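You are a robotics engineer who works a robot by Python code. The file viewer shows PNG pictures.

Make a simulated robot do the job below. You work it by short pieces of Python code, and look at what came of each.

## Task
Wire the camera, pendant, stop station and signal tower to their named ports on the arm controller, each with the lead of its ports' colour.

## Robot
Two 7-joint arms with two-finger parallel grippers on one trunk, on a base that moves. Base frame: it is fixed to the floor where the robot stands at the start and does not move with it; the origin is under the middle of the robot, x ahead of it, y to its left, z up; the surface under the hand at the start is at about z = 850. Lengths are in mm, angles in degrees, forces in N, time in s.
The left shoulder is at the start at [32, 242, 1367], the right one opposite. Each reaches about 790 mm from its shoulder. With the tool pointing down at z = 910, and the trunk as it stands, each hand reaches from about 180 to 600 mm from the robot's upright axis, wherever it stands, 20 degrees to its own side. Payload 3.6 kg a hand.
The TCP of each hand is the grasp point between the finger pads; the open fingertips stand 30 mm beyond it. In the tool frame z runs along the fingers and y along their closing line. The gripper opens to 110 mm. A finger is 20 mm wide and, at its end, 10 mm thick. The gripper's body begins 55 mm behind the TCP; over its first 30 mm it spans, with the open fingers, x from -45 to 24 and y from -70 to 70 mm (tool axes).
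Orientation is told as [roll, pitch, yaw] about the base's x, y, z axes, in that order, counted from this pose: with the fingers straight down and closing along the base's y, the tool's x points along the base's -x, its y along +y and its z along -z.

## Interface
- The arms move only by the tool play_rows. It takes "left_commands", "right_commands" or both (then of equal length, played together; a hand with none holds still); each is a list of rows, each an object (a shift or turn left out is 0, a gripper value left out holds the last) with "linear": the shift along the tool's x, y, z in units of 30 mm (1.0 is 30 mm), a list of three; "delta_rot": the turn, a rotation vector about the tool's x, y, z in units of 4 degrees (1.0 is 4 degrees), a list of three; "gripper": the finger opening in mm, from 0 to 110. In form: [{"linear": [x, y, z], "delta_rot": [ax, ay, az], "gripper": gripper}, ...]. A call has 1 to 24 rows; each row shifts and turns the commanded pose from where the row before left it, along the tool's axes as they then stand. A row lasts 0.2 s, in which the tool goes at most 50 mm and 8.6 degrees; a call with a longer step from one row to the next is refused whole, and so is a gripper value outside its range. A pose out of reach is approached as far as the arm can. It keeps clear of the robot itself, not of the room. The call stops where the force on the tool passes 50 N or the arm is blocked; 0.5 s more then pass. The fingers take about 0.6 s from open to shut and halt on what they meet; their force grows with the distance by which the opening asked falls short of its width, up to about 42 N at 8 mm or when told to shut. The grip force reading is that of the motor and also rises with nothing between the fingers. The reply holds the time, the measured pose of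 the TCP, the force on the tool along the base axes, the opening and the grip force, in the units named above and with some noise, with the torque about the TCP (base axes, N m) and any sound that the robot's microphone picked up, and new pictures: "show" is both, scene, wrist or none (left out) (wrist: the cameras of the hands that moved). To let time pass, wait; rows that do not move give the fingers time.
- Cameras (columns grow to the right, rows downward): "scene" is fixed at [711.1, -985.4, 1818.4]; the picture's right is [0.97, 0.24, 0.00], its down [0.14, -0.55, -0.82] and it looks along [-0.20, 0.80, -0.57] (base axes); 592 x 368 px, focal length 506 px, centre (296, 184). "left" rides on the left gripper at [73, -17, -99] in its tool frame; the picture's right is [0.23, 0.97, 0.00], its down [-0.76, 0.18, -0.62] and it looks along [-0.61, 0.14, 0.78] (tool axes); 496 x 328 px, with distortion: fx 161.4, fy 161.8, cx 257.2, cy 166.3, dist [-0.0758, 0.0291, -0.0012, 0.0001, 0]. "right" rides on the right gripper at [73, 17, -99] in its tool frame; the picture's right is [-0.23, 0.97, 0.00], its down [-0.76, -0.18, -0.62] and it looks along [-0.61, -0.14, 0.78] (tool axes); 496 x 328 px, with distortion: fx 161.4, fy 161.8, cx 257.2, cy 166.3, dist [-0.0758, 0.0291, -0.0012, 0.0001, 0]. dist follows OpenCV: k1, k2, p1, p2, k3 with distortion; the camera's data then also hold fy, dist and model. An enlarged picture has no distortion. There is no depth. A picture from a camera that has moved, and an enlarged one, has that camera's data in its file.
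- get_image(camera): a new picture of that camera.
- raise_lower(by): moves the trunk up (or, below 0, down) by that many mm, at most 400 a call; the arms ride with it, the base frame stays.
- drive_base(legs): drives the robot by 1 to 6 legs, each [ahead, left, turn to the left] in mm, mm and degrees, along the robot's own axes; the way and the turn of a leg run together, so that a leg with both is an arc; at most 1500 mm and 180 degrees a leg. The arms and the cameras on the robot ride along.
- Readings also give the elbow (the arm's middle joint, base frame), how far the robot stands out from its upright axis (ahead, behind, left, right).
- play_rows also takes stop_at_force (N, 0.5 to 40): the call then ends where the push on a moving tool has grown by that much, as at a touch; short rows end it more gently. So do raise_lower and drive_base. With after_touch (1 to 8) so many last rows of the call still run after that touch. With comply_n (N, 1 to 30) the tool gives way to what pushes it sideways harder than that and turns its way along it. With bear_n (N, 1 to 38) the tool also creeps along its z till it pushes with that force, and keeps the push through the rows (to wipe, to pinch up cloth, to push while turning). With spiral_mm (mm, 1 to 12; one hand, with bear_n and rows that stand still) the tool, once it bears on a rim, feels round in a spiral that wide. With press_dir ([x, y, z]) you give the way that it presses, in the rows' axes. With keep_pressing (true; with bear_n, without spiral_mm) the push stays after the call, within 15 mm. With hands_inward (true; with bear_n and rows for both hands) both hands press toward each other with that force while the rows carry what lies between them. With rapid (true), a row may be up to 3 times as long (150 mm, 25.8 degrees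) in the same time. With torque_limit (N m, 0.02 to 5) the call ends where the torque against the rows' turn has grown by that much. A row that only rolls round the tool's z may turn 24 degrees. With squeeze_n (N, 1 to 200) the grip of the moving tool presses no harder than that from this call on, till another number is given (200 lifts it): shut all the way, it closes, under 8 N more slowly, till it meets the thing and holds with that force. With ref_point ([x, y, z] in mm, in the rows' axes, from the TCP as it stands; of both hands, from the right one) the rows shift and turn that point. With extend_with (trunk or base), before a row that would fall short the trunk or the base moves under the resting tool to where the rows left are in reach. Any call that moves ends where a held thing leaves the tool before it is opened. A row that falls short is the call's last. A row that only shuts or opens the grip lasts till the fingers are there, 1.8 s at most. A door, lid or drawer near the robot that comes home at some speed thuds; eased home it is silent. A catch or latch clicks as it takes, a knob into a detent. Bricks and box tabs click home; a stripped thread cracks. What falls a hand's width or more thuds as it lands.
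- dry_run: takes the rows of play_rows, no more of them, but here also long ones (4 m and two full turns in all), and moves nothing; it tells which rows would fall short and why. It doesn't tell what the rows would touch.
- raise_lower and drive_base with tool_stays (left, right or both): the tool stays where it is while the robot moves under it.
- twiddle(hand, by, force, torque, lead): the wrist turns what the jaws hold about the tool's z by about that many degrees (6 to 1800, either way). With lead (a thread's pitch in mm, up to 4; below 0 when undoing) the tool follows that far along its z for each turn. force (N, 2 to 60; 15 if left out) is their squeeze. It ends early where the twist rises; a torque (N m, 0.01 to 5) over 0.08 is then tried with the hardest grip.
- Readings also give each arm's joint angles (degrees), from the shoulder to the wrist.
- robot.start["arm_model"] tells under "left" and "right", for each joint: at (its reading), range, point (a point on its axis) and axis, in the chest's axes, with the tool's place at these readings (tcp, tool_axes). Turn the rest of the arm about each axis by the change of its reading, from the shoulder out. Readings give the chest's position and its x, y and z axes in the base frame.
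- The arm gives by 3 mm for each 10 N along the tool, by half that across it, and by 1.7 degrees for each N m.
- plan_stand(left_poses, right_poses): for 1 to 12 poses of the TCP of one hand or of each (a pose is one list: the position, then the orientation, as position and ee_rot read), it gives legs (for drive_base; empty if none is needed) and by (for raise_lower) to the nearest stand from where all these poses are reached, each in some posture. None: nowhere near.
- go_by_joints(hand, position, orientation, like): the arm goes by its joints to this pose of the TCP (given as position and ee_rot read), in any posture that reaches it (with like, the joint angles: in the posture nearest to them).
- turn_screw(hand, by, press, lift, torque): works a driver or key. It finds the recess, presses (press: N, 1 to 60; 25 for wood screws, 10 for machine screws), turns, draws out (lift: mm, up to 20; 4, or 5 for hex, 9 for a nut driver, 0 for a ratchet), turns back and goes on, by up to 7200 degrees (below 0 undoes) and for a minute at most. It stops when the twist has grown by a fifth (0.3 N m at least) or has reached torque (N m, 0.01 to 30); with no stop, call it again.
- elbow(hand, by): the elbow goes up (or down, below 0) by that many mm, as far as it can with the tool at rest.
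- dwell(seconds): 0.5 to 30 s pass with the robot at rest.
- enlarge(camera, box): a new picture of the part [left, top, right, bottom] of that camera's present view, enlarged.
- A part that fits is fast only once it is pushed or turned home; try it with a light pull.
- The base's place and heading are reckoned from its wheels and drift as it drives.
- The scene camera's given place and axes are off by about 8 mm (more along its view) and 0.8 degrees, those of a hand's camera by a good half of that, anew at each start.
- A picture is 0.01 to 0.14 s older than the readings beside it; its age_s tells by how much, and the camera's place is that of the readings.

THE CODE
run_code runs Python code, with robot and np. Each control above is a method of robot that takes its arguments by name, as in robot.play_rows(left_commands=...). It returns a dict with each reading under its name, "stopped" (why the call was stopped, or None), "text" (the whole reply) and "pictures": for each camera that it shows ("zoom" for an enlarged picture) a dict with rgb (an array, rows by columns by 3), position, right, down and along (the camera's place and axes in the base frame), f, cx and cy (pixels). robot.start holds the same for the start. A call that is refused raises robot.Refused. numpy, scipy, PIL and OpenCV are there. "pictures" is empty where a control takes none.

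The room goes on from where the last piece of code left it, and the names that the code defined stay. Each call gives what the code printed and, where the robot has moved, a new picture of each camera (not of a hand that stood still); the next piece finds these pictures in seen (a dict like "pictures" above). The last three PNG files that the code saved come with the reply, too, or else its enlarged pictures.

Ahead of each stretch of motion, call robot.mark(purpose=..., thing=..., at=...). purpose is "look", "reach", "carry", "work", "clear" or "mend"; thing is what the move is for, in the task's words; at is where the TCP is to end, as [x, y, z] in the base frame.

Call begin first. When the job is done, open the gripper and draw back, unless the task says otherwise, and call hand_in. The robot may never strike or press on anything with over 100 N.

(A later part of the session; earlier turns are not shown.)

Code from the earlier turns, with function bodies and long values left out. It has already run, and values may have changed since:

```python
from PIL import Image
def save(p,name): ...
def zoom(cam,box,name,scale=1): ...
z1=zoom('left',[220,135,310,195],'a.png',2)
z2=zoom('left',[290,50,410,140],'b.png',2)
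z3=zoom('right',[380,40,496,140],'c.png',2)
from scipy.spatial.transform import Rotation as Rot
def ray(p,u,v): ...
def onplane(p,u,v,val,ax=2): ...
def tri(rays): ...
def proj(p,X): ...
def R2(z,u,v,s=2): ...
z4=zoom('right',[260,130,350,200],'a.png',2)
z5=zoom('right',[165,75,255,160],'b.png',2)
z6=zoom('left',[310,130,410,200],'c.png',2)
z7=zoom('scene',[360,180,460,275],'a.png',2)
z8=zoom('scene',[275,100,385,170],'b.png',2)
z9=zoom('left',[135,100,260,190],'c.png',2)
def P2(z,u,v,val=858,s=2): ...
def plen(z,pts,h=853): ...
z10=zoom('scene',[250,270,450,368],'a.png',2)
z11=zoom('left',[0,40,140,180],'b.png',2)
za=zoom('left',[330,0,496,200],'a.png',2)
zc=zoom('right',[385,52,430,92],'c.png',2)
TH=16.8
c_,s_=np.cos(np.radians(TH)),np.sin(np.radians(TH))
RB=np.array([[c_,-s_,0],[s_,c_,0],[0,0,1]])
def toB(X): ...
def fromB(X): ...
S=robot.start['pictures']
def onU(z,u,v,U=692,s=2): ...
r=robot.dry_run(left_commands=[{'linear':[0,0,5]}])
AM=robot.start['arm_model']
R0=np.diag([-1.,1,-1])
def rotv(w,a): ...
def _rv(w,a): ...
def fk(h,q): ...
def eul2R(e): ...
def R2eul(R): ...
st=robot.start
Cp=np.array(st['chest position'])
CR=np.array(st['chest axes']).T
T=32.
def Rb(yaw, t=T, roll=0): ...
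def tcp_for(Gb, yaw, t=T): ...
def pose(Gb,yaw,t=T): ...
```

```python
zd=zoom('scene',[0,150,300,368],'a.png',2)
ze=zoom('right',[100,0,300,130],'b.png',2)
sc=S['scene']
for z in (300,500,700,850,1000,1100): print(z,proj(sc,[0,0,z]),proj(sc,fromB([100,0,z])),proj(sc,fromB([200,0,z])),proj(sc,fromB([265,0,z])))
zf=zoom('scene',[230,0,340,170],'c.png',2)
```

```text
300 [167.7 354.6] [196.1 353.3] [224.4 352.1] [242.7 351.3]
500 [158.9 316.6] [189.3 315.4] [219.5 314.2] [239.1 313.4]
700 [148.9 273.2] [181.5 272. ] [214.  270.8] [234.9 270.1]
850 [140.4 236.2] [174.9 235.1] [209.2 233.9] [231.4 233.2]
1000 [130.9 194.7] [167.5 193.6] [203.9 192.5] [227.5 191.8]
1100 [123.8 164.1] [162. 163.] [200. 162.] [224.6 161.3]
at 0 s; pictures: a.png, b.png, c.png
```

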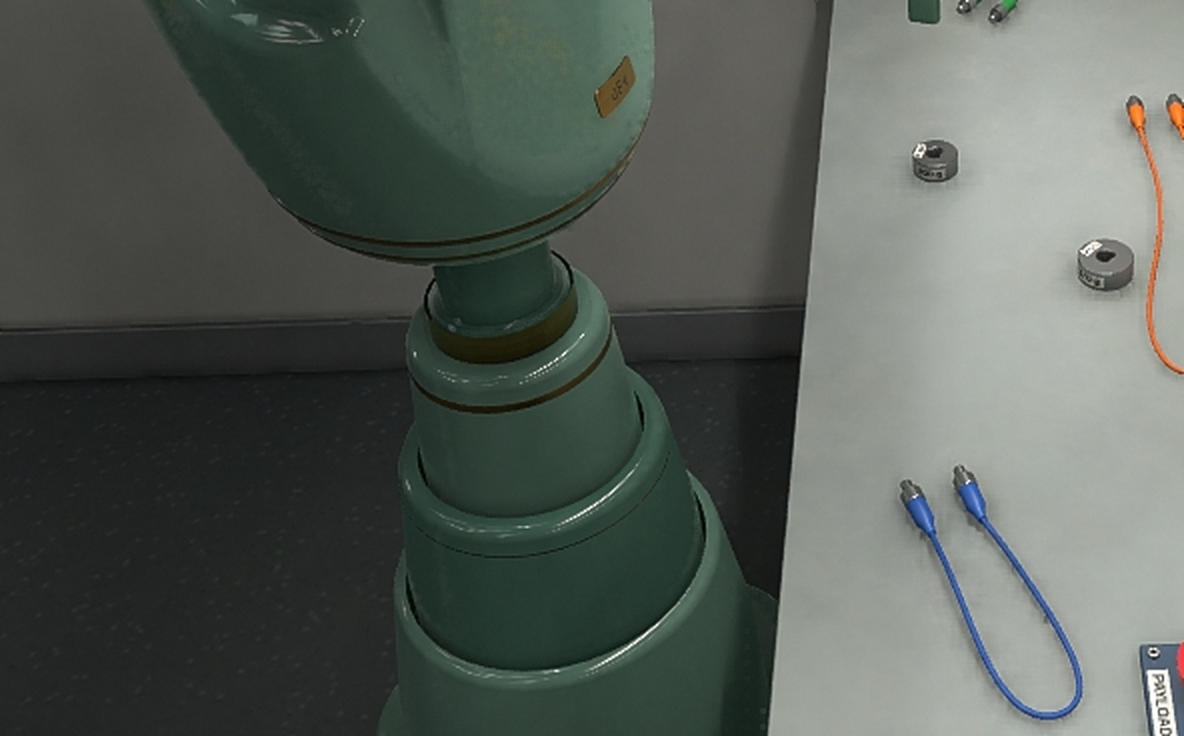

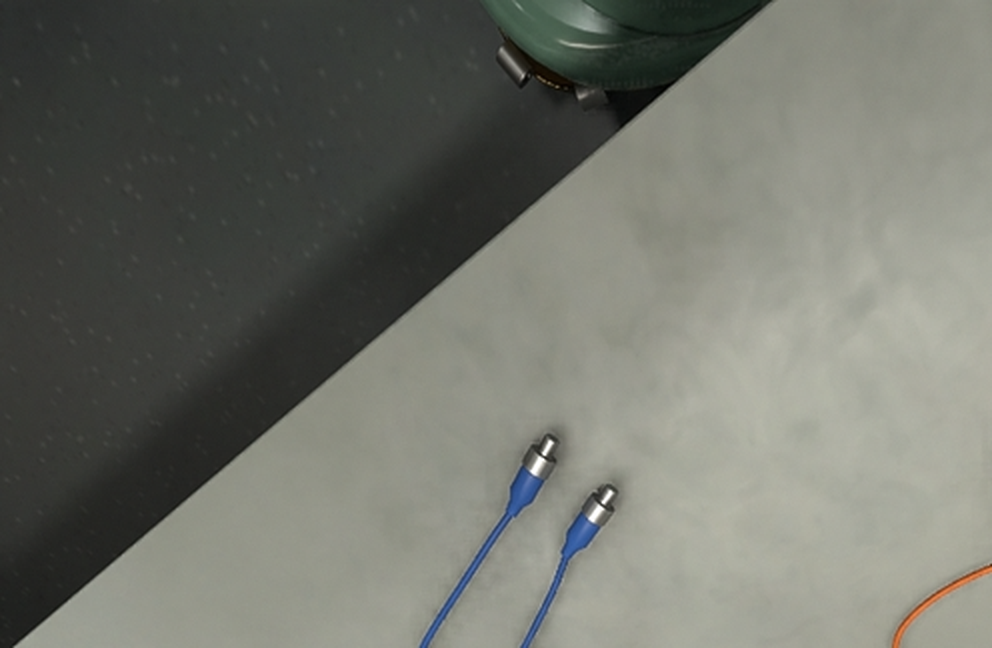

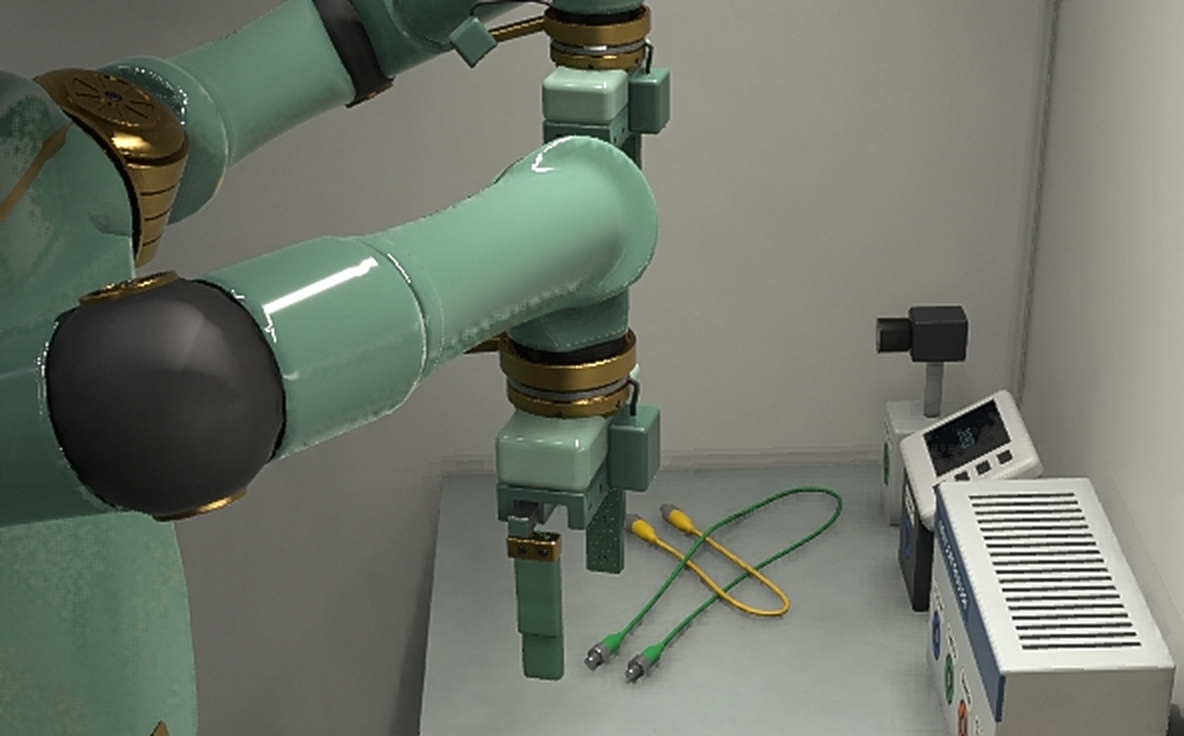

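```python
def ik(h,p,R,q0,it=60,w=None,center=0.0):
    q=np.array(q0,float);rg=np.array(AM[h]['range'])
    for k in range(it):
        pp,RR,pts,ax=fk(h,q)
        e=np.r_[p-pp,200*Rot.from_matrix(R@RR.T).as_rotvec()]
        if np.linalg.norm(e)<0.05: break
        J=np.vstack([np.cross(ax,pp-pts).T,200*ax.T])
        n=np.linalg.norm(e)
        if n>60: e=e*60/n
        free=np.ones(7,bool)
        for _ in range(4):
            Jf=J*free
            dq=np.degrees(Jf.T@np.linalg.solve(Jf@Jf.T+25*np.eye(6),e))
            bad=((q+dq<rg[:,0])|(q+dq>rg[:,1]))&free
            if not bad.any(): break
            free&=~bad
        q=np.clip(q+dq,rg[:,0],rg[:,1])
    pp,RR,pts,ax=fk(h,q)
    return q,np.linalg.norm(np.r_[p-pp,200*Rot.from_matrix(R@RR.T).as_rotvec()]),pts
def chest_at(u,v,hd,dz):
    Rz=rotv([0,0,1],hd+TH); return fromB([u,v,0])+Rz@np.array([16,-0.9,1368.4+dz]),Rz@CR
rng=np.random.default_rng(0)
def sols(h,P,R,ch,n=60):
    cp,cr=ch;rg=np.array(AM[h]['range']);out=[]
    for k in range(n):
        q,e,pts=ik(h,cr.T@(P-cp),cr.T@R,rng.uniform(rg[:,0]*.9,rg[:,1]*.9),it=80)
        if e<0.5: out.append((q,toB(cr@pts[3]+cp),min((q-rg[:,0]).min(),(rg[:,1]-q).min())))
    return out
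def show(h,name,G,yaw,ch,t=T):
    s=sols(h,tcp_for(G,yaw,t),Rb(yaw,t),ch)
    print(h,name,len(s))
    for sg in (1,-1):
        ss=sorted([x for x in s if np.sign(x[0][5])==sg],key=lambda x:x[1][2])
        for x in ([ss[i] for i in sorted(set(np.linspace(0,len(ss)-1,4).astype(int)))] if ss else []): print('   ',np.round(x[0]),np.round(x[1]),round(x[2]))
ch=chest_at(85,215,0,-120)
show('right','oA',(576,250,859),90,ch);show('right','ctrl tower',(670,282,902),0,ch);show('right','tower',(670,-102,902),0,ch);show('right','bB',(406,-252,859),110,ch)
show('left','yA',(463,710,859),116,ch);show('left','ctrl stop',(670,211,902),0,ch);show('left','gB',(457,471,859),-123,ch);show('left','camera',(670,748,902),0,ch)
```

```text
right oA 23
    [ 33. -16.  -9.  70. 164. 115.  71.] [ 299.   63. 1007.] 0
    [ 32. -23.   1.  70. 152. 118.  62.] [ 292.   92. 1015.] 0
    [  45.    6.  -48.   70. -148.   90.  103.] [ 349.  -40. 1034.] 16
    [  96.   -0. -146.   70.  -13.   28.   91.] [ 433.   -9. 1248.] 1
    [  33.  -17.   -8.   70.   59. -115.  -34.] [ 298.   67. 1008.] 6
    [  32.  -22.    0.   70.   52. -118.  -38.] [ 292.   91. 1014.] 1
    [ 54.  12. -65.  70.  94. -78. -23.] [ 373.  -66. 1066.] 35
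    [  82.   12. -116.   70.  128.  -41.  -38.] [ 425.  -65. 1184.] 31
right ctrl tower 30
    [  45.  -22.  -31.   54.  140.   91. -168.] [ 332.  105. 1058.] 1
    [  47.  -20.  -37.   54.  145.   92. -165.] [ 341.   94. 1061.] 3
    [  79.   -8. -104.   54. -147.   73. -123.] [ 416.   46. 1174.] 15
    [  98.  -21. -147.   54.  -97.   45. -106.] [ 406.  101. 1254.] 0
    [ 45. -23. -30.  54.  13. -91.  65.] [ 330.  107. 1058.] 0
    [ 45. -22. -31.  54.  14. -91.  66.] [ 332.  105. 1058.] 1
    [ 50. -16. -46.  54.  29. -92.  75.] [ 354.   79. 1068.] 7
    [ 75.  -8. -95.  54.  68. -78.  96.] [ 411.   42. 1155.] 15
right tower 33
    [ 30.   6.   7.  88. 155. 102. 141.] [290. -63. 987.] 9
    [ 41. -20.  40.  88. 131.  97. 113.] [ 326.   59. 1028.] 3
    [  51.   47.  -58.   88. -156.   74. -162.] [ 305. -239. 1107.] 8
    [106. -15. 147.  88. 110.  37.  72.] [ 422.   39. 1300.] 0
    [  29.   13.   -0.   88.   43. -100.   31.] [286. -96. 991.] 36
    [ 38. -17.  36.  88.  14. -99.  -3.] [ 320.   46. 1018.] 6
    [  83.   50. -107.   88.   69.  -52.   71.] [ 339. -248. 1206.] 40
    [105. -17. 144.  88. -50. -39. -87.] [ 421.   46. 1295.] 3
right bB 31
    [ 58.   4.  88.  78.  43. 164. -87.] [ 379.  -76. 1077.] 0
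    [ 44.  77. -70.  78. -90.  90.  31.] [ 192. -326. 1184.] 66
    [  74.   77. -108.   78.  -78.   83.   31.] [ 209. -326. 1210.] 39
    [102.  27. 147.  78.  26.  79. -29.] [ 392. -182. 1270.] 0
    [  10.   41.   17.   78.  137. -164.  -48.] [ 180. -239. 1024.] 0
    [  10.   42.   16.   78.  136. -162.  -50.] [ 179. -241. 1026.] 2
    [   8.   49.    8.   78.  130. -142.  -63.] [ 169. -265. 1049.] 22
    [  97.   73. -140.   78.  158.  -76. -110.] [ 230. -321. 1236.] 6
left yA 38
    [  35.  -12.   47.   90.   82.  111. -151.] [ 307.  411. 1000.] 11
    [  66.   62.  -92.   90. -157.  113.  -67.] [ 275.  717. 1172.] 7
    [  91.   57. -129.   90. -135.   94.  -53.] [ 309.  705. 1228.] 18
    [ 101.   50. -147.   90. -122.   82.  -46.] [ 333.  686. 1259.] 0
    [  22.    8.   20.   90.   21. -142.  138.] [252. 508. 968.] 22
    [  40.  -16.   56.   90.  -37. -102.   93.] [ 324.  391. 1019.] 7
    [  32.   54.  -42.   90.   91. -138. -171.] [ 239.  698. 1089.] 1
    [ 100.   -5.  144.   90. -158.  -28.  103.] [ 433.  446. 1269.] 3
left ctrl stop 25
    [  45.   -6.  -43.   69.  153.   98. -167.] [ 346.  401. 1038.] 5
    [  51.   -1.  -54.   69.  164.   97. -158.] [ 366.  424. 1056.] 0
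    [  84.    3. -110.   69. -145.   70. -117.] [ 429.  447. 1194.] 19
    [ 103.  -12. -147.   69. -107.   41.  -95.] [ 422.  376. 1281.] 0
    [ 36. -20. -20.  69.  11. -95.  54.] [ 307.  340. 1025.] 3
    [ 45.  -6. -43.  69.  33. -98.  73.] [ 346.  401. 1038.] 17
    [ 74.   5. -93.  69.  66. -81.  98.] [ 418.  456. 1148.] 28
    [ 103.  -12. -147.   69.   94.  -41.  106.] [ 422.  376. 1282.] 0
left gB 33
    [  22.   34.  -17.   92. -163.  139.   28.] [ 236.  625. 1011.] 1
    [ 66.  58. -92.  92. -94.  81.  58.] [ 293.  703. 1163.] 52
    [ 94. -20. 132.  92.  53.  95. -40.] [ 422.  370. 1237.] 3
    [101. -11. 146.  92.  47.  80. -31.] [ 430.  411. 1273.] 1
    [  20.   26.   -7.   92.  132. -161.  -32.] [235. 588. 988.] 3
    [  23.   38.  -22.   92.  123. -133.  -49.] [ 238.  637. 1022.] 31
    [  25.   40.  -25.   92.  123. -128.  -51.] [ 240.  646. 1030.] 36
    [  99.   47. -141.   92.  154.  -57.  -99.] [ 347.  672. 1252.] 6
left camera 34
    [ 44.  19.  32.  59. 163.  93. 114.] [ 331.  574. 1048.] 1
    [ 60.   6.  68.  59. 131.  90.  92.] [ 387.  515. 1094.] 29
    [ 76.   4.  97.  59. 111.  78.  82.] [ 417.  506. 1159.] 27
    [100.  19. 146.  59.  77.  44.  79.] [ 412.  571. 1262.] 1
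    [ 42.  23.  26.  59.  44. -92.  -7.] [ 322.  587. 1047.] 46
    [ 51.  11.  51.  59.  22. -94. -22.] [ 361.  538. 1065.] 34
    [ 44.  52. -34.  59.  81. -66.  10.] [ 276.  691. 1112.] 57
    [  96.   54. -138.   59.  133.  -27.   -5.] [ 319.  698. 1241.] 9
at 0 s; pictures: none, as the robot has not moved
```

```python
from PIL import ImageDraw
def marks(z,pts,name,s=2,lines=None):
    im=Image.fromarray(z['rgb']);im=im.resize((im.width*s,im.height*s),Image.LANCZOS);d=ImageDraw.Draw(im)
    for X in pts:
        u,v=(proj(z,X)+.5)*s-.5; d.ellipse([u-3,v-3,u+3,v+3],outline=(255,0,255))
    for L in (lines or []):
        d.line([tuple((proj(z,X)+.5)*s-.5) for X in L],fill=(0,255,255),width=1)
    im.save(name)
def T_of(r,h): return np.array(r[h+'_position'],float),eul2R(r[h+'_ee_rot'])
zz={}
for h,box,nm in (('right',[150,105,380,215],'a.png'),('left',[130,105,380,215],'b.png')):
    z=robot.enlarge(camera=h,box=box)['pictures']['zoom'];zz[h]=z
    p,R=T_of(st,h)
    z2_=dict(z);z2_['rgb']=(255*(z['rgb']/255.)**0.6).astype(np.uint8)
    marks(z2_,[p+R@np.array([x,y,30]) for x in (-10,10) for y in (-55,55)],nm,lines=[[p+R@np.array([x,y,30]),p+R@np.array([x,y,-20])] for x in (-10,10) for y in (-55,55)])
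    print(h,R.T@(z['position']-p),R.T@z['right'],R.T@z['down'])
```

```text
right [ 73.9  17.3 -96.9] [-0.2  1.  -0. ] [-0.8 -0.2 -0.6]
left [  75.2  -15.  -100. ] [0.2 1.  0. ] [-0.8  0.2 -0.6]
at 0 s; pictures: a.png, b.png
```

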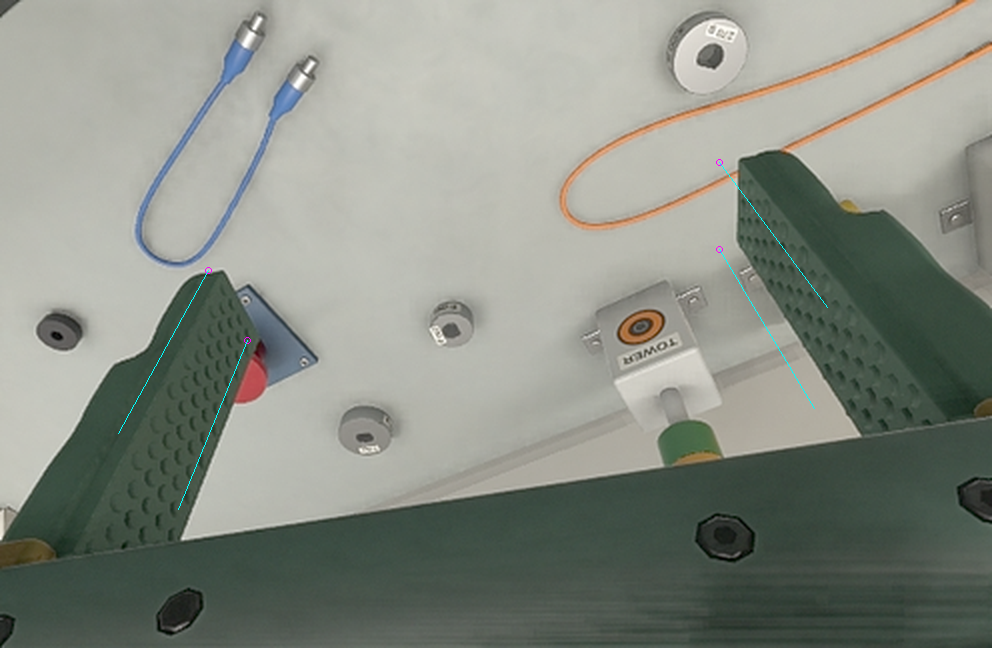

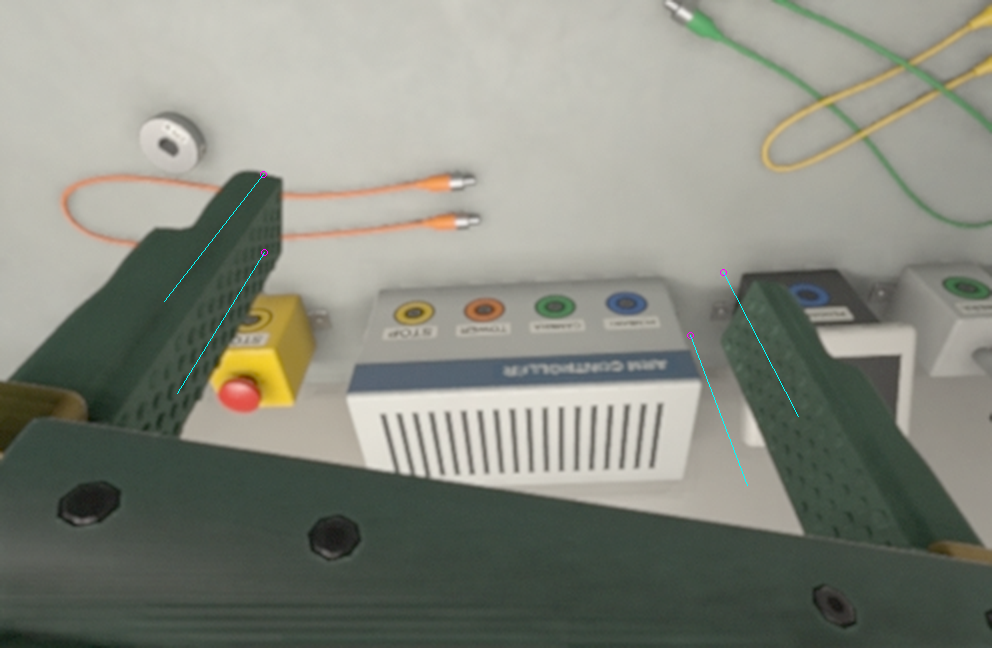

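```python
def grid_img(z,s=2,gamma=1.0,step=100):
    a=(255*(z['rgb']/255.)**gamma).astype(np.uint8)
    im=Image.fromarray(a);im=im.resize((im.width*s,im.height*s),Image.LANCZOS)
    return im
zf={}
ims=[]
for k,(h,box) in enumerate([('right',[185,138,230,180]),('right',[310,112,355,154]),('left',[172,113,217,155]),('left',[302,140,347,182])]):
    z=robot.enlarge(camera=h,box=box)['pictures']['zoom'];zf[k]=z;ims.append(grid_img(z,1,0.6))
W=Image.new('RGB',(992,656))
for k,im in enumerate(ims): W.paste(im,((k%2)*496,(k//2)*328)); print(im.size)
W.save('a.png')
```

```text
(496, 324)
(496, 324)
(496, 324)
(496, 324)
at 0 s; pictures: a.png
```

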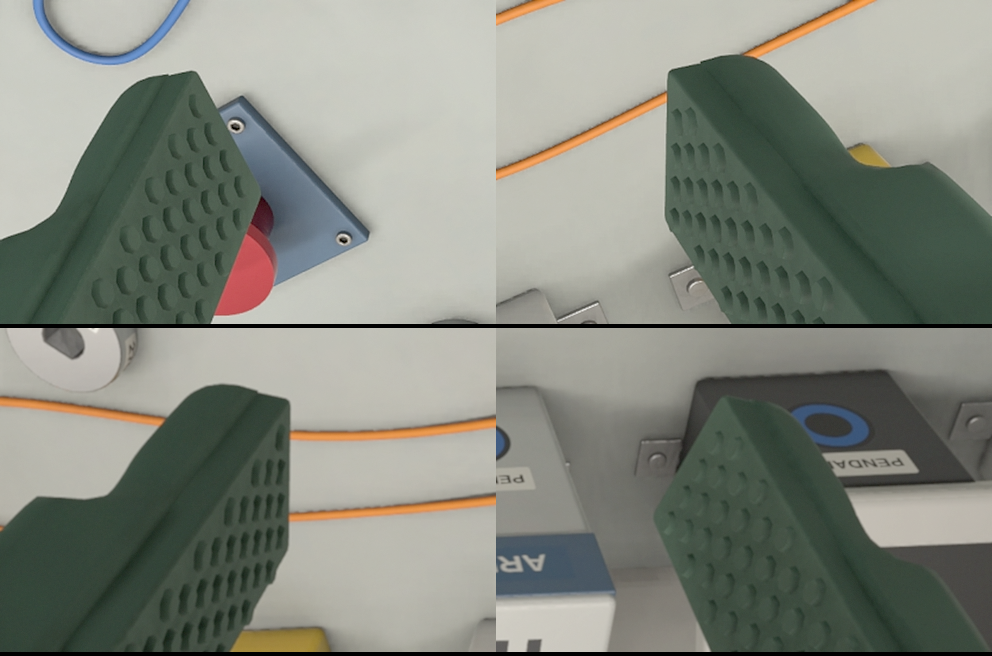

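```python
from scipy.optimize import least_squares
CAL={c:np.zeros(6) for c in ('left','right','scene')}
def corr(z,cam,cal=None):
    x=(cal or CAL)[cam];Rc=np.array([z['right'],z['down'],z['along']],float).T
    U,_,Vt=np.linalg.svd(Rc);Rc=U@Vt
    Rn=Rc@Rot.from_rotvec(np.radians(x[3:])).as_matrix()
    o=dict(z);o['position']=np.array(z['position'])+Rc@x[:3];o['right'],o['down'],o['along']=Rn.T;return o
def lite(z): return {k:v for k,v in z.items() if k!='rgb'}
OBS=[]  # (cam, view, pixel, name or fixed point, sigma px, stand)
def ob(cam,z,u,v,name,s=2,sig=1.0,stand=0): OBS.append((cam,lite(z),np.array([(u+.5)/s-.5,(v+.5)/s-.5]),name,sig,stand))
for k,h,y,a,b in [(0,'right',-55,(195,70),(262,193)),(1,'right',55,(172,69),(169,226)),(2,'left',-55,(290,72),(289,220)),(3,'left',55,(226,68),(158,189))]:
    p,R=T_of(st,h)
    ob(h,zf[k],*a,p+R@np.array([10,y,30]),1,3.);ob(h,zf[k],*b,p+R@np.array([-10,y,30]),1,3.)
for n,a,b in [('cS',(153,238),(268,499)),('cT',(351,229),(452,421)),('cC',(550,220),(655,335)),('cP',(751,211),(882,238))]:
    ob('left',z1,*a,n);ob('right',z3,*b,n)
ob('right',z4,444,283,'dT');ob('scene',z7,459,488,'dT');ob('left',z9,464,426,'dS');ob('scene',z7,384,231,'dS')
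ob('left',z6,256,211,'dP');ob('scene',z8,885,255,'dP');ob('left',z6,624,193,'dC');ob('scene',z8,833,75,'dC')
ob('scene',z8,955,490,'cP');ob('scene',z8,986,597,'cC');ob('scene',z8,1019,710,'cT')
for n,L in {'gAt':[('left',z2,188,104),('scene',z8,113,558)],'gAe':[('left',z2,285,180),('scene',z8,194,488)],'gBt':[('left',z2,126,203),('scene',z8,211,587)],'gBe':[('left',z2,222,270),('scene',z8,292,514)],
 'yAe':[('left',z2,672,248),('scene',z8,273,261)],'yBe':[('left',z2,682,332),('scene',z8,362,236)],'yAt':[('left',z2,814,177)],'yBt':[('left',z2,816,266)],
 'oAt':[('right',z3,391,136),('left',z9,874,169)],'oAe':[('right',z3,238,216),('left',z9,768,179),('scene',z7,31,61)],'oBt':[('right',z3,388,234),('left',z9,883,241)],'oBe':[('right',z3,242,303),('left',z9,781,248),('scene',z7,124,58)],
 'bAt':[('right',z5,499,99),('scene',z10,107,293)],'bAe':[('right',z5,438,218),('scene',z10,153,381),('left',z11,357,134)],'bBt':[('right',z5,593,177),('scene',z10,201,268)],'bBe':[('right',z5,523,284),('scene',z10,243,356),('left',z11,423,200)]}.items():
    for c,z,u,v in L: ob(c,z,u,v,n,sig=1.5)
PORTS=['dT','dS','cS','cT','cC','cP','dP','dC']
def solve(verbose=True):
    names=sorted({o[3] for o in OBS if isinstance(o[3],str)});ns=max(o[5] for o in OBS)
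    X0=[]
    for n in names:
        o=[o for o in OBS if isinstance(o[3],str) and o[3]==n][0]
        X0.append(PT.get(n,onplane(o[1],*o[2],900 if n in PORTS else 859)))
    def unpack(x):
        return {c:x[6*i:6*i+6] for i,c in enumerate(('left','right','scene'))},x[18:22],dict(zip(names,x[22:22+3*len(names)].reshape(-1,3))),np.r_[np.zeros(3),x[22+3*len(names):]].reshape(-1,3)
    def res(x):
        cal,(th,U,Z,ZP),P,D=unpack(x);r=[]
        for c,z,px,n,sg,sd in OBS:
            X=P[n] if isinstance(n,str) else n
            if isinstance(n,str) and sd and c!='scene': X=w2o(X,D[sd])
            r+=list((proj(corr(z,c,cal),X)-px)/sg)
        for c in cal: r+=list(cal[c]/(np.array([3,3,3,.35,.35,.35])*(2 if c=='scene' else 1)))
        n_=np.array([np.cos(np.radians(th)),np.sin(np.radians(th)),0])
        for n in names:
            if n in PORTS: r+=[(P[n]@n_-U)/(0.2 if n[0]=='c' else 1.),(P[n][2]-Z)/0.2]
            elif n[-1] in 'te' and n[1] in 'AB': r+=[(P[n][2]-ZP)/0.7]
        r+=[(ZP-859)/ZSIG]
        for a,b in (('cS','cT'),('cT','cC'),('cC','cP')): r+=[(np.linalg.norm(P[a]-P[b])-70)/0.2]
        for d in D[1:]: r+=list(d/np.array([20,20,2.]))
        return np.array(r)
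    x0=np.r_[CAL['left'],CAL['right'],CAL['scene'],TH,692,900,859,np.ravel(X0),np.zeros(3*ns)]
    s=least_squares(res,x0,loss='soft_l1',f_scale=2.)
    cal,g,P,D=unpack(s.x);CAL.update(cal);PT.update(P);DR[:]=list(D)
    if verbose:
        print('cost',s.cost,'n',len(s.fun),'plane',np.round(g,2).tolist(),'drift',D)
        for c in cal: print(c,np.round(cal[c],2).tolist())
        for n in names: print(n,toB(P[n]),end='; ')
        print();print('big',[(OBS[i//2][0],OBS[i//2][3] if isinstance(OBS[i//2][3],str) else 'f',round(s.fun[i],1)) for i in range(2*len(OBS)) if abs(s.fun[i])>2])
def w2o(X,d):  # world -> odometry frame of a stand
    return rotv([0,0,1],d[2])@(np.array(X)-np.array([500,400,0]))+np.array([500+d[0],400+d[1],0])
PT={};DR=[];ZSIG=2.
solve()
```

```text
cost 17.085951051175734 n 176 plane [16.76, 694.09, 899.74, 857.77] drift [[0. 0. 0.]]
left [-5.97, -2.12, 4.54, -0.1, 0.0, -0.33]
right [-2.62, 0.04, 0.6, -0.17, -0.36, 0.29]
scene [5.75, 3.77, 2.97, 0.47, -1.08, -0.02]
bAe [ 373.6 -288.4  857.7]; bAt [ 353.3 -238.2  857.8]; bBe [ 411.6 -276.4  857.7]; bBt [ 393.6 -225.2  857.7]; cC [694.3 345.2 899.7]; cP [694.4 415.2 899.7]; cS [694.2 205.3 899.7]; cT [694.3 275.3 899.8]; dC [694.5 738.8 899.7]; dP [694.5 589.6 899.7]; dS [694.2  40.6 899.7]; dT [ 694.  -108.7  899.7]; gAe [436.4 503.  857.8]; gAt [406.5 457.6 857.6]; gBe [470.4 482.1 857.9]; gBt [440.7 435.9 857.6]; oAe [578.9 221.3 857.9]; oAt [577.5 275.5 857.8]; oBe [618.4 222.  857.8]; oBt [618.1 276.4 857.8]; yAe [472.2 677.1 857.7]; yAt [447.9 726.  857.8]; yBe [507.8 695.9 857.7]; yBt [483.3 743.8 857.8]; 
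big []
at 0 s; pictures: none, as the robot has not moved
```

```python
STAND=(85,210,0,-120)
chS=chest_at(*STAND); ch0=(np.array(st['chest position']),CR)
def rel_now(P,R,chA,chB):  # same pose relative to chest, at stand B instead of A
    return chB[0]+chB[1]@chA[1].T@(P-chA[0]),chB[1]@chA[1].T@R
def family(h,G,yaw,ch,sg=-1,n=120,t=T):
    s=[x for x in sols(h,tcp_for(G,yaw,t),Rb(yaw,t),ch,n) if np.sign(x[0][5])==sg]
    s.sort(key=lambda x:x[0][2]);last=None
    for x in s:
        if last is None or abs(x[0][2]-last)>9: print('   ',np.round(x[0]),np.round(x[1]),round(x[2]));last=x[0][2]
print('L ready');family('left',(465,685,1000),116,chS)
print('L grasp');family('left',(462,698,859),116,chS)
print('L lifted');family('left',(470,650,1340),60,chS)
print('R ready');family('right',(595,235,985),90,chS)
print('R grasp');family('right',(618,245,859),90,chS)
```

```text
L ready
    [ 124.   57. -147.  103.  121. -106. -172.] [ 290.  702. 1327.] 0
    [ 108.   65. -122.  103.  122. -125. -163.] [ 275.  722. 1275.] 9
    [  95.   67. -106.  103.  123. -134. -159.] [ 269.  726. 1249.] 13
    [  76.   67.  -81.  103.  128. -150. -150.] [ 263.  727. 1211.] 14
    [  67.   66.  -70.  103.  133. -159. -143.] [ 261.  726. 1194.] 5
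    [-45. 147.   4. 103. 128. -72. 171.] [ 331.  619. 1407.] 0
    [  39.   -4.   29.  103.    9. -161.  126.] [ 329.  443. 1014.] 3
    [  44.  -12.   39.  103.  -20. -138.  102.] [ 346.  403. 1036.] 11
    [  53.  -20.   51.  103.  -41. -118.   87.] [ 365.  364. 1072.] 3
    [ 111.  -22.  127.  103. -126.  -47.   80.] [ 408.  357. 1330.] 1
    [ 118.  -16.  136.  103. -145.  -41.   91.] [ 404.  384. 1363.] 7
L grasp
    [  70.   61.  -98.   90.   98. -111. -172.] [ 281.  711. 1179.] 0
    [  59.   62.  -83.   90.   97. -118. -171.] [ 269.  711. 1157.] 1
    [  47.   60.  -65.   90.   95. -127. -170.] [ 256.  707. 1129.] 2
    [  31.   53.  -41.   90.   92. -141. -169.] [ 239.  689. 1083.] 3
    [  20.   38.  -14.   90.   83. -161. -171.] [ 225.  636. 1018.] 1
    [  21.   10.   16.   90.   29. -147.  145.] [245. 513. 967.] 17
    [  24.    1.   27.   90.    7. -135.  127.] [263. 468. 970.] 24
    [  29.   -7.   37.   90.  -13. -122.  111.] [285. 428. 982.] 16
    [  37.  -15.   50.   90.  -31. -107.   98.] [ 312.  391. 1007.] 8
    [  89.  -17.  126.   90. -115.  -39.   79.] [ 425.  383. 1218.] 6
    [  98.  -10.  139.   90. -142.  -30.   94.] [ 432.  417. 1256.] 8
L lifted
    [ 167.   57. -133.  104.  149. -139.  141.] [ 187.  701. 1424.] 3
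    [ 157.   61. -118.  104.  157. -155.  154.] [ 207.  711. 1399.] 7
    [  6. 146.  10. 104. 146. -97. 109.] [ 133.  619. 1512.] 1
    [  -2.  131.   29.  104.  145. -120.  126.] [ 160.  676. 1463.] 16
    [  98.  -18.   39.  104.  -36. -146.   31.] [ 419.  371. 1301.] 5
    [ -23.  119.   61.  104.  157. -154.  153.] [ 206.  711. 1400.] 7
    [ 169.  -23.  135.  104. -146.  -61.   33.] [ 209.  350. 1531.] 0
R ready
    [ 108.    9. -133.   77.  164.  -41.  -51.] [ 425.  -59. 1317.] 0
    [  97.   16. -114.   77.  138.  -52.  -31.] [ 428.  -92. 1265.] 26
    [ 84.  19. -92.  77. 121. -68. -19.] [ 422. -106. 1203.] 42
    [ 76.  18. -79.  77. 114. -77. -15.] [ 416. -103. 1169.] 41
    [ 64.  14. -60.  77. 105. -93. -10.] [ 401.  -84. 1118.] 37
    [  57.    8.  -46.   77.  100. -106.   -7.] [ 387.  -58. 1084.] 31
    [  48.   -4.  -25.   77.   90. -126.   -5.] [ 362.    1. 1051.] 19
    [  45.  -11.  -16.   77.   85. -135.   -6.] [ 350.   33. 1045.] 12
    [  44.  -19.   -5.   77.   78. -143.   -8.] [ 338.   71. 1048.] 4
R grasp
    [  87.    1. -132.   53.  164.  -43.  -61.] [ 430.  -19. 1203.] 0
    [  80.    6. -114.   53.  141.  -49.  -49.] [ 425.  -39. 1173.] 23
    [  75.    8. -102.   53.  128.  -56.  -43.] [ 418.  -46. 1151.] 31
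    [ 70.   8. -92.  53. 119. -61. -39.] [ 411.  -49. 1132.] 31
    [ 63.   7. -74.  53. 106. -71. -35.] [ 397.  -44. 1102.] 30
    [ 50.  -1. -41.  53.  83. -91. -33.] [ 366.   -9. 1055.] 22
    [  44.  -11.  -16.   53.   65. -103.  -38.] [ 345.   37. 1041.] 12
    [  43.  -16.   -6.   53.   57. -106.  -41.] [ 339.   57. 1042.] 7
    [  43.  -21.    3.   53.   48. -108.  -44.] [ 334.   76. 1047.] 2
at 0 s; pictures: none, as the robot has not moved
```

```python
from scipy.interpolate import PchipInterpolator
def gpath(W,n=40):
    # W rows: u,v,z,yaw[,tilt]; smooth path through them, evenly spaced
    W=np.array([list(w)+[T]*(5-len(w)) for w in W],float)
    d=np.maximum(np.linalg.norm(np.diff(W[:,:3],axis=0),axis=1),np.abs(np.diff(W[:,3]))*5.5)+1e-6
    s=np.r_[0,np.cumsum(d)];f=PchipInterpolator(s,W)
    return f(np.linspace(0,s[-1],n))
def track(h,q,W,ch,n=50,gain=0.0):
    rg=np.array(AM[h]['range']);out=[];q=np.array(q,float)
    for w in gpath(W,n):
        P=ch[1].T@(tcp_for(w[:3],w[3],w[4])-ch[0]);R=ch[1].T@Rb(w[3],w[4])
        q,e,pts=ik(h,P,R,q)
        if gain:
            for _ in range(3):
                pp,RR,pts,ax=fk(h,q);J=np.vstack([np.cross(ax,pp-pts).T,200*ax.T]);N=np.linalg.svd(J)[2][-1]
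                g=np.exp(-(q-rg[:,0])/15)-np.exp(-(rg[:,1]-q)/15)
                q,e,pts=ik(h,P,R,q+N*np.clip(gain*(N@g),-3,3))
        out.append((q.copy(),e,toB(ch[1]@pts[3]+ch[0]),min((q-rg[:,0]).min(),(rg[:,1]-q).min()),w))
    return out
def rep(o,k=6):
    print('  maxerr %.1f minmargin %.0f max elbow v %.0f min elbow z %.0f'%(max(x[1] for x in o),min(x[3] for x in o),max(x[2][1] for x in o),min(x[2][2] for x in o)))
    for i in np.linspace(0,len(o)-1,k).astype(int): print('    ',np.round(o[i][4][:4]),np.round(o[i][0]),np.round(o[i][2]),round(o[i][1],1))
WY=[(462,698,980,116),(462,698,859,116),(462,698,960,116),(480,660,1330,50),(540,300,1330,0),(560,150,1200,0),(560,180,950,0),(672,205,900,0)]
for S_ in [(85,210,0,-120),(85,110,0,-120),(85,130,-10,-100)]:
    ch=chest_at(*S_);print(S_)
    for q in ([35,5,15,90,10,-135,120],[95,50,-125,90,-130,90,-55]):
        rep(track('left',q,WY,ch,gain=30))
```

```text
(85, 210, 0, -120)
  maxerr 131.1 minmargin 0 max elbow v 474 min elbow z 973
     [462. 698. 980. 116.] [  38.   -4.   32.  101.    1. -150.  117.] [ 323.  443. 1009.] 0.0
     [ 463.  697. 1028.  113.] [  46.   -9.   37.  105.  -15. -143.   99.] [ 354.  418. 1041.] 0.0
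     [ 480.  660. 1330.   50.] [  99.  -17.   43.  105.  -32. -144.   20.] [ 419.  376. 1305.] 0.0
     [ 533.  349. 1330.    2.] [  61.  -20.   -9.  118.   38. -154.   62.] [ 384.  340. 1120.] 131.0
     [ 560.  153. 1139.    0.] [ 100.    3.  -85.   95.  106. -118.  128.] [ 430.  440. 1294.] 0.0
     [672. 205. 900.   0.] [ 70.   5. -88.  68.  63. -83.  96.] [ 412.  449. 1134.] 0.0
  maxerr 0.0 minmargin 9 max elbow v 729 min elbow z 1211
     [462. 698. 980. 116.] [ 111.   64. -131.  101. -139.  115.  -65.] [ 276.  720. 1283.] 0.0
     [ 463.  697. 1028.  113.] [ 115.   67. -126.  105. -147.  127.  -77.] [ 260.  728. 1289.] 0.0
     [ 480.  660. 1330.   50.] [ 161.   64. -123.  105. -143.  140. -157.] [ 193.  721. 1389.] 0.0
     [ 533.  349. 1330.    2.] [ 137.   35.  -94.  104. -115.  111. -146.] [ 315.  604. 1440.] 0.0
     [ 560.  153. 1139.    0.] [ 117.    2. -103.   95. -126.   93. -114.] [ 406.  435. 1375.] 0.0
     [672. 205. 900.   0.] [  88.    1. -117.   68. -137.   65. -112.] [ 431.  431. 1212.] 0.0
(85, 110, 0, -120)
  maxerr 226.5 minmargin 0 max elbow v 431 min elbow z 991
     [462. 698. 980. 116.] [  40.   11.   36.   89.    6. -142.  112.] [ 326.  426. 1024.] 0.0
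     [ 463.  697. 1028.  113.] [  48.    6.   41.   93.   -8. -138.   95.] [ 359.  404. 1052.] 0.0
     [ 480.  660. 1330.   50.] [ 102.   -2.   48.   94.  -30. -137.   13.] [ 425.  359. 1323.] 0.0
     [ 533.  349. 1330.    2.] [ 138.  -21.   98.   68.  -58. -136.    5.] [ 334.  265. 1460.] 123.7
     [ 560.  153. 1139.    0.] [ 119.  -23.  130.   15.  -73. -133.   61.] [ 392.  249. 1366.] 189.4
     [672. 205. 900.   0.] [  81.  -23.  131.   15. -126.  -64.   36.] [ 407.  249. 1171.] 89.8
  maxerr 0.0 minmargin 0 max elbow v 647 min elbow z 1208
     [462. 698. 980. 116.] [ 112.   70. -132.   89. -141.  109.  -79.] [ 245.  637. 1273.] 0.0
     [ 463.  697. 1028.  113.] [ 113.   74. -122.   93. -151.  122.  -92.] [ 226.  644. 1272.] 0.0
     [ 480.  660. 1330.   50.] [ 166.   71. -130.   94. -148.  135. -172.] [ 172.  638. 1361.] 0.0
     [ 533.  349. 1330.    2.] [ 141.   50. -100.  107. -115.  110. -158.] [ 270.  570. 1414.] 0.0
     [ 560.  153. 1139.    0.] [ 118.   20. -104.  110. -128.   92. -115.] [ 395.  433. 1375.] 0.0
     [672. 205. 900.   0.] [  91.   17. -119.   82. -141.   61. -111.] [ 426.  419. 1226.] 0.0
(85, 130, -10, -100)
  maxerr 274.2 minmargin 0 max elbow v 424 min elbow z 988
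     [462. 698. 980. 116.] [  31.   13.   47.   99.    9. -144.  110.] [ 337.  422. 1015.] 0.0
     [ 463.  697. 1028.  113.] [  41.    9.   52.  103.   -8. -137.   90.] [ 378.  396. 1045.] 0.0
     [ 480.  660. 1330.   50.] [ 102.    4.   49.  106.  -36. -134.    1.] [ 466.  351. 1341.] 0.0
     [ 533.  349. 1330.    2.] [157. -23. 120. 102. -90. -99. -25.] [ 280.  240. 1532.] 87.4
     [ 560.  153. 1139.    0.] [157. -22. 130. 141. -63. -93. -72.] [ 288.  240. 1529.] 241.4
     [672. 205. 900.   0.] [ 85. -20. 123.  47. -79. -59. -10.] [ 440.  226. 1214.] 110.4
  maxerr 130.9 minmargin 0 max elbow v 666 min elbow z 1233
     [462. 698. 980. 116.] [ 117.   90. -134.   99. -154.  117.  -81.] [ 245.  663. 1259.] 0.0
     [ 463.  697. 1028.  113.] [  83.   93.  -91.  103. -161.  128.  -93.] [ 230.  666. 1265.] 0.0
     [ 480.  660. 1330.   50.] [  35.  126.  -13.  106. -117.  108. -152.] [ 136.  626. 1433.] 0.0
     [ 533.  349. 1330.    2.] [  -8.  128.   44.  118.  -99.   94. -146.] [ 257.  579. 1471.] 0.0
     [ 560.  153. 1139.    0.] [ -50.  146.   61.  124. -123.   76. -102.] [ 410.  471. 1424.] 34.6
     [672. 205. 900.   0.] [ -61.  137.   32.  114. -142.   35.  -85.] [ 417.  520. 1355.] 130.9
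at 0 s; pictures: none, as the robot has not moved
```

```python
ch=chest_at(85,210,0,-120)
WG=[(457,462,960,-123),(457,462,859,-123),(457,462,950,-123),(430,600,1130,-70),(470,720,1050,0),(590,739,920,0),(672,739,900,0),(560,720,960,0),(424,484,980,-123),(424,484,859,-123),(424,484,950,-123),(420,400,1050,-60),(580,345,920,0),(672,345,900,0)]
print('green')
for q in ([70,55,-95,92,130,-75,-85],[66,58,-92,92,-94,81,58]): rep(track('left',q,WG,ch,n=80,gain=30),8)
WO=[(600,240,980,90),(618,245,859,90),(618,245,950,90),(500,60,1120,50),(450,-100,1050,0),(590,-109,920,0),(672,-109,900,0),(560,-100,980,0),(578,245,980,90),(578,245,859,90),(578,245,940,90),(480,260,980,30),(590,275,915,0),(672,275,900,0)]
print('orange')
rep(track('right',[84,19,-92,77,121,-68,-19],WO,ch,n=80,gain=30),8)
WB=[(405,-254,980,110),(405,-254,859,110),(405,-254,960,110),(430,-200,1330,60),(480,150,1340,0)]
print('blue')
rep(track('right',[80,70,-110,80,140,-80,-100],WB,ch,n=40,gain=30),6)
```

```text
green
  maxerr 6.5 minmargin 0 max elbow v 764 min elbow z 959
     [ 457.  462.  960. -123.] [ 80.  63. -94. 102. 141. -90. -64.] [ 285.  715. 1212.] 0.0
     [ 435.  560. 1111.  -87.] [  82.   89.  -71.  113.  153. -100.  -31.] [ 157.  762. 1251.] 0.0
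     [ 460.  710. 1069.   -3.] [ 76. 107. -77. 120. 103. -65.  32.] [  63.  758. 1271.] 0.0
     [593. 728. 945.   0.] [ 66.  78. -81.  88.  90. -50.  28.] [ 205.  750. 1212.] 0.0
     [448. 556. 977. -79.] [ 62.  87. -75. 112. 132. -70. -45.] [ 162.  761. 1233.] 0.0
     [ 424.  484.  863. -123.] [ 48.  63. -70.  99. 127. -89. -70.] [ 248.  716. 1140.] 0.0
     [ 420.  404. 1050.  -64.] [ 64.  76. -63. 141. 107. -74.  20.] [ 216.  747. 1213.] 0.0
     [672. 345. 900.   0.] [ 43.  16. -44.  85.  48. -97.  70.] [ 336.  519. 1031.] 0.0
  maxerr 106.4 minmargin 0 max elbow v 764 min elbow z 1014
     [ 457.  462.  960. -123.] [ 76.  63. -89. 102. -94.  92.  63.] [ 283.  715. 1204.] 0.0
     [ 435.  560. 1111.  -87.] [ 84.  89. -73. 113. -89. 100.  87.] [ 157.  762. 1252.] 0.0
     [ 460.  710. 1069.   -3.] [ 124.  108. -114.  120. -125.   83.  168.] [  67.  756. 1201.] 0.0
     [593. 728. 945.   0.] [  19.   61.  -11.   88. -142.   77.  162.] [ 194.  721. 1108.] 0.0
     [448. 556. 977. -79.] [   2.   74.   -4.  112. -106.   90.   94.] [ 150.  749. 1159.] 0.0
     [ 424.  484.  863. -123.] [  37.   60.  -55.   99. -114.   97.   55.] [ 235.  709. 1113.] 0.0
     [ 420.  404. 1050.  -64.] [  41.   70.  -37.  141. -121.   85.  154.] [ 215.  739. 1169.] 0.0
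     [672. 345. 900.   0.] [  51.   21.  -44.   71. -156.   86.  170.] [ 359.  544. 1068.] 82.9
orange
  maxerr 16.5 minmargin 0 max elbow v 37 min elbow z 958
     [600. 240. 980.  90.] [ 82.  17. -89.  75. 120. -69. -20.] [ 422.  -98. 1194.] 0.0
     [ 574.  183. 1055.   77.] [ 82.  31. -78.  97. 112. -79.   8.] [ 399. -170. 1205.] 0.0
     [ 456.  -73. 1080.    8.] [  32.   61.  -15.  142.  108. -125.   90.] [ 224. -302. 1125.] 12.5
     [ 666. -109.  901.    0.] [ 30.  24. -13.  89.  51. -96.  40.] [ 280. -152. 1006.] 0.0
     [567.  50. 980.  37.] [  36.   35.  -33.  116.   81. -106.   43.] [ 289. -198. 1041.] 0.0
     [578. 245. 912.  90.] [ 55.  12. -59.  76.  95. -88. -15.] [ 377.  -73. 1073.] 0.0
     [511. 252. 975.  58.] [ 63.  21. -74. 110.  78. -88.  50.] [ 387. -119. 1107.] 0.0
     [672. 275. 900.   0.] [ 68.  -8. -84.  54.  60. -83.  92.] [ 402.   37. 1129.] 0.0
blue
  maxerr 48.8 minmargin 1 max elbow v -130 min elbow z 1198
     [ 405. -254.  980.  110.] [  90.   87. -103.   90.  153. -104.  -80.] [ 164. -343. 1240.] 0.0
     [ 405. -254.  896.  110.] [ 58.  82. -82.  83. 146. -92. -92.] [ 184. -337. 1210.] 0.0
     [ 410. -245. 1134.   99.] [  60.   94.  -48.   99.  163. -119.  -47.] [ 131. -346. 1265.] 19.8
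     [ 427. -209. 1322.   66.] [ 136.   86.  -89.  101.  163. -125.    9.] [ 158. -342. 1286.] 43.1
     [ 449.  -95. 1337.   35.] [ 140.   72.  -89.  112.  156. -117.   53.] [ 202. -321. 1340.] 0.0
     [ 480.  150. 1340.    0.] [ 139.   23.  -88.  104.  143. -115.  120.] [ 324. -130. 1465.] 0.0
at 0 s; pictures: none, as the robot has not moved
```

```python
zaC=corr(za,'left');print('wall foot',toB(P2(zaC,775,10,850)),toB(P2(zaC,640,240,850)),toB(P2(zaC,520,465,850)))
zdC=corr(zd,'scene');print('skirting floor',toB(P2(zdC,10,380,0)),toB(P2(zdC,780,357,0)), 'edge',toB(P2(zdC,832,5,850)),toB(P2(zdC,770,730,850)))
STAND=(85,205,0,-100);chS=chest_at(*STAND)
def sweep(h,qa,qb,ch,n=11):
    for s in np.linspace(0,1,n):
        p,R,pts,ax=fk(h,np.array(qa)*(1-s)+np.array(qb)*s)
        print('   tip',np.round(toB(ch[1]@(p+30*R[:,2])+ch[0])),'wrist',np.round(toB(ch[1]@pts[5]+ch[0])),'elbow',np.round(toB(ch[1]@pts[3]+ch[0])))
READY={}
for h,G,yaw,like in [('left',(470,690,985),116,[111,64,-131,101,-139,115,-65]),('right',(595,235,985),90,[82,17,-89,75,120,-69,-20])]:
    P,R=rel_now(tcp_for(G,yaw),Rb(yaw),chS,ch0)
    q,e,_=ik(h,ch0[1].T@(P-ch0[0]),ch0[1].T@R,like);READY[h]=(P,R,q)
    print(h,P,R2eul(R),q,e);sweep(h,st[h+'_joint angles'],q,ch0)
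```

```text
wall foot [302.2 837.9 850. ] [452.6 830.5 850. ] [696.4 833.6 850. ]
skirting floor [-1079.9   859.6     0. ] [110.9 855.5   0. ] edge [264.5 489.3 850. ] [ 266.  -445.1  850. ]
left [ 386.7  477.  1109.2] [ -0. -32. 116.] [ 107.9   61.7 -129.7   98.9 -138.2  112.2  -63.6] 0.001610297890135049
   tip [ 423.  319. 1272.] wrist [ 423.  319. 1492.] elbow [ 237.  504. 1371.]
   tip [ 488.  297. 1253.] wrist [ 443.  309. 1468.] elbow [ 249.  498. 1365.]
   tip [ 575.  280. 1256.] wrist [ 460.  297. 1443.] elbow [ 262.  491. 1362.]
   tip [ 653.  257. 1292.] wrist [ 475.  284. 1418.] elbow [ 274.  484. 1360.]
   tip [ 692.  207. 1343.] wrist [ 487.  271. 1394.] elbow [ 285.  476. 1360.]
   tip [ 677.  132. 1367.] wrist [ 497.  259. 1370.] elbow [ 296.  467. 1362.]
   tip [ 621.   63. 1327.] wrist [ 505.  249. 1347.] elbow [ 306.  459. 1365.]
   tip [ 554.   48. 1230.] wrist [ 511.  242. 1325.] elbow [ 316.  450. 1371.]
   tip [ 510.  114. 1123.] wrist [ 516.  239. 1304.] elbow [ 324.  442. 1378.]
   tip [ 498.  236. 1067.] wrist [ 521.  240. 1286.] elbow [ 331.  434. 1386.]
   tip [ 506.  361. 1084.] wrist [ 524.  245. 1270.] elbow [ 337.  427. 1396.]
right [ 507.2   20.9 1109.2] [ -0. -32.  90.] [ 80.3  17.6 -90.   75.3 117.9 -67.3 -19.9] 0.0011117458770203443
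   tip [ 398. -104. 1221.] wrist [ 398. -104. 1441.] elbow [ 241. -346. 1463.]
   tip [ 379.  -36. 1226.] wrist [ 409. -114. 1429.] elbow [ 243. -351. 1448.]
   tip [ 378.   24. 1260.] wrist [ 418. -125. 1416.] elbow [ 245. -357. 1432.]
   tip [ 406.   62. 1309.] wrist [ 427. -137. 1402.] elbow [ 246. -362. 1417.]
   tip [ 461.   67. 1350.] wrist [ 436. -148. 1386.] elbow [ 246. -367. 1401.]
   tip [ 529.   42. 1364.] wrist [ 443. -160. 1369.] elbow [ 246. -372. 1385.]
   tip [ 589.   -3. 1338.] wrist [ 449. -173. 1351.] elbow [ 244. -376. 1369.]
   tip [ 621.  -52. 1276.] wrist [ 455. -185. 1333.] elbow [ 242. -380. 1353.]
   tip [ 613.  -91. 1198.] wrist [ 459. -198. 1313.] elbow [ 238. -384. 1337.]
   tip [ 567. -110. 1127.] wrist [ 461. -210. 1292.] elbow [ 234. -388. 1322.]
   tip [ 496. -111. 1084.] wrist [ 462. -223. 1270.] elbow [ 229. -391. 1306.]
at 0 s; pictures: none, as the robot has not moved
```

```python
def brief(r,hs=('left','right')):
    print('t',r.get('time'),'stopped',r.get('stopped'),'base',r.get('robot x, y, heading'),'chest',r.get('chest position'))
    for h in hs:
        if h+'_position' not in r: continue
        p,R=T_of(r,h);e=np.array(r[h+'_ee_rot']);G=toB(p+R@np.array([4.,0,26.]))
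        print(' ',h,'G',G,'rpy',e-[0,0,TH],'F',toB(r[h+'_force']),'w',r[h+'_grip_width'],r[h+'_gripper_force'],'q',np.round(r[h+'_joint angles']),'elb',np.round(toB(r[h+'_elbow'])))
robot.mark(purpose='reach',thing='orange lead (tower)',at=list(READY['right'][0]))
P,R,q=READY['right'];r=robot.go_by_joints(hand='right',position=list(P),orientation=list(R2eul(R)),like=list(q));print(r['text']);brief(r)
```

```text
time: 4.9
left_position: [313.5, 426.7, 1302.2]
left_ee_rot: [0.1, 0.0, 0.0]
left_force: [0.5, -0.3, 0.0]
left_moment: [0.02, 0.0, 0.01]
left_grip_width: 110.1
left_gripper_force: 0.0
left_joint angles: [68.1, 85.6, -40.0, 118.3, 163.9, -150.8, 96.9]
left_elbow: [80.4, 548.9, 1369.6]
right_position: [508.0, 20.8, 1109.1]
right_ee_rot: [0.1, -32.2, 89.7]
right_force: [0.1, 0.2, -0.2]
right_moment: [0.02, -0.01, -0.03]
right_grip_width: 110.0
right_gripper_force: 0.0
right_joint angles: [79.7, 17.7, -88.7, 75.5, 117.3, -68.1, -19.3]
right_elbow: [332.4, -310.7, 1301.0]
trunk travel left (down, up): [-481.0, 282.0]
robot x, y, heading: [-2.8, 1.3, -0.0]
stands out: [578.0, 287.0, 618.0, 374.0]
chest position: [13.2, 0.2, 1368.1]
chest axes: [[0.9994, 0.0, -0.0346], [0.0, 1.0, -0.0001], [0.0346, 0.0001, 0.9994]]
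t 4.9 stopped None base [-2.8, 1.3, -0.0] chest [13.2, 0.2, 1368.1]
  left G [ 419.6  319.1 1276.2] rpy [  0.1   0.  -16.8] F [ 0.4 -0.4  0. ] w 110.1 0.0 q [  68.   86.  -40.  118.  164. -151.   97.] elb [ 236.  502. 1370.]
  right G [ 495.4 -116.9 1085. ] rpy [  0.1 -32.2  72.9] F [ 0.2  0.2 -0.2] w 110.0 0.0 q [ 80.  18. -89.  76. 117. -68. -19.] elb [ 228. -394. 1301.]
at 5 s; pictures: scene, right
```

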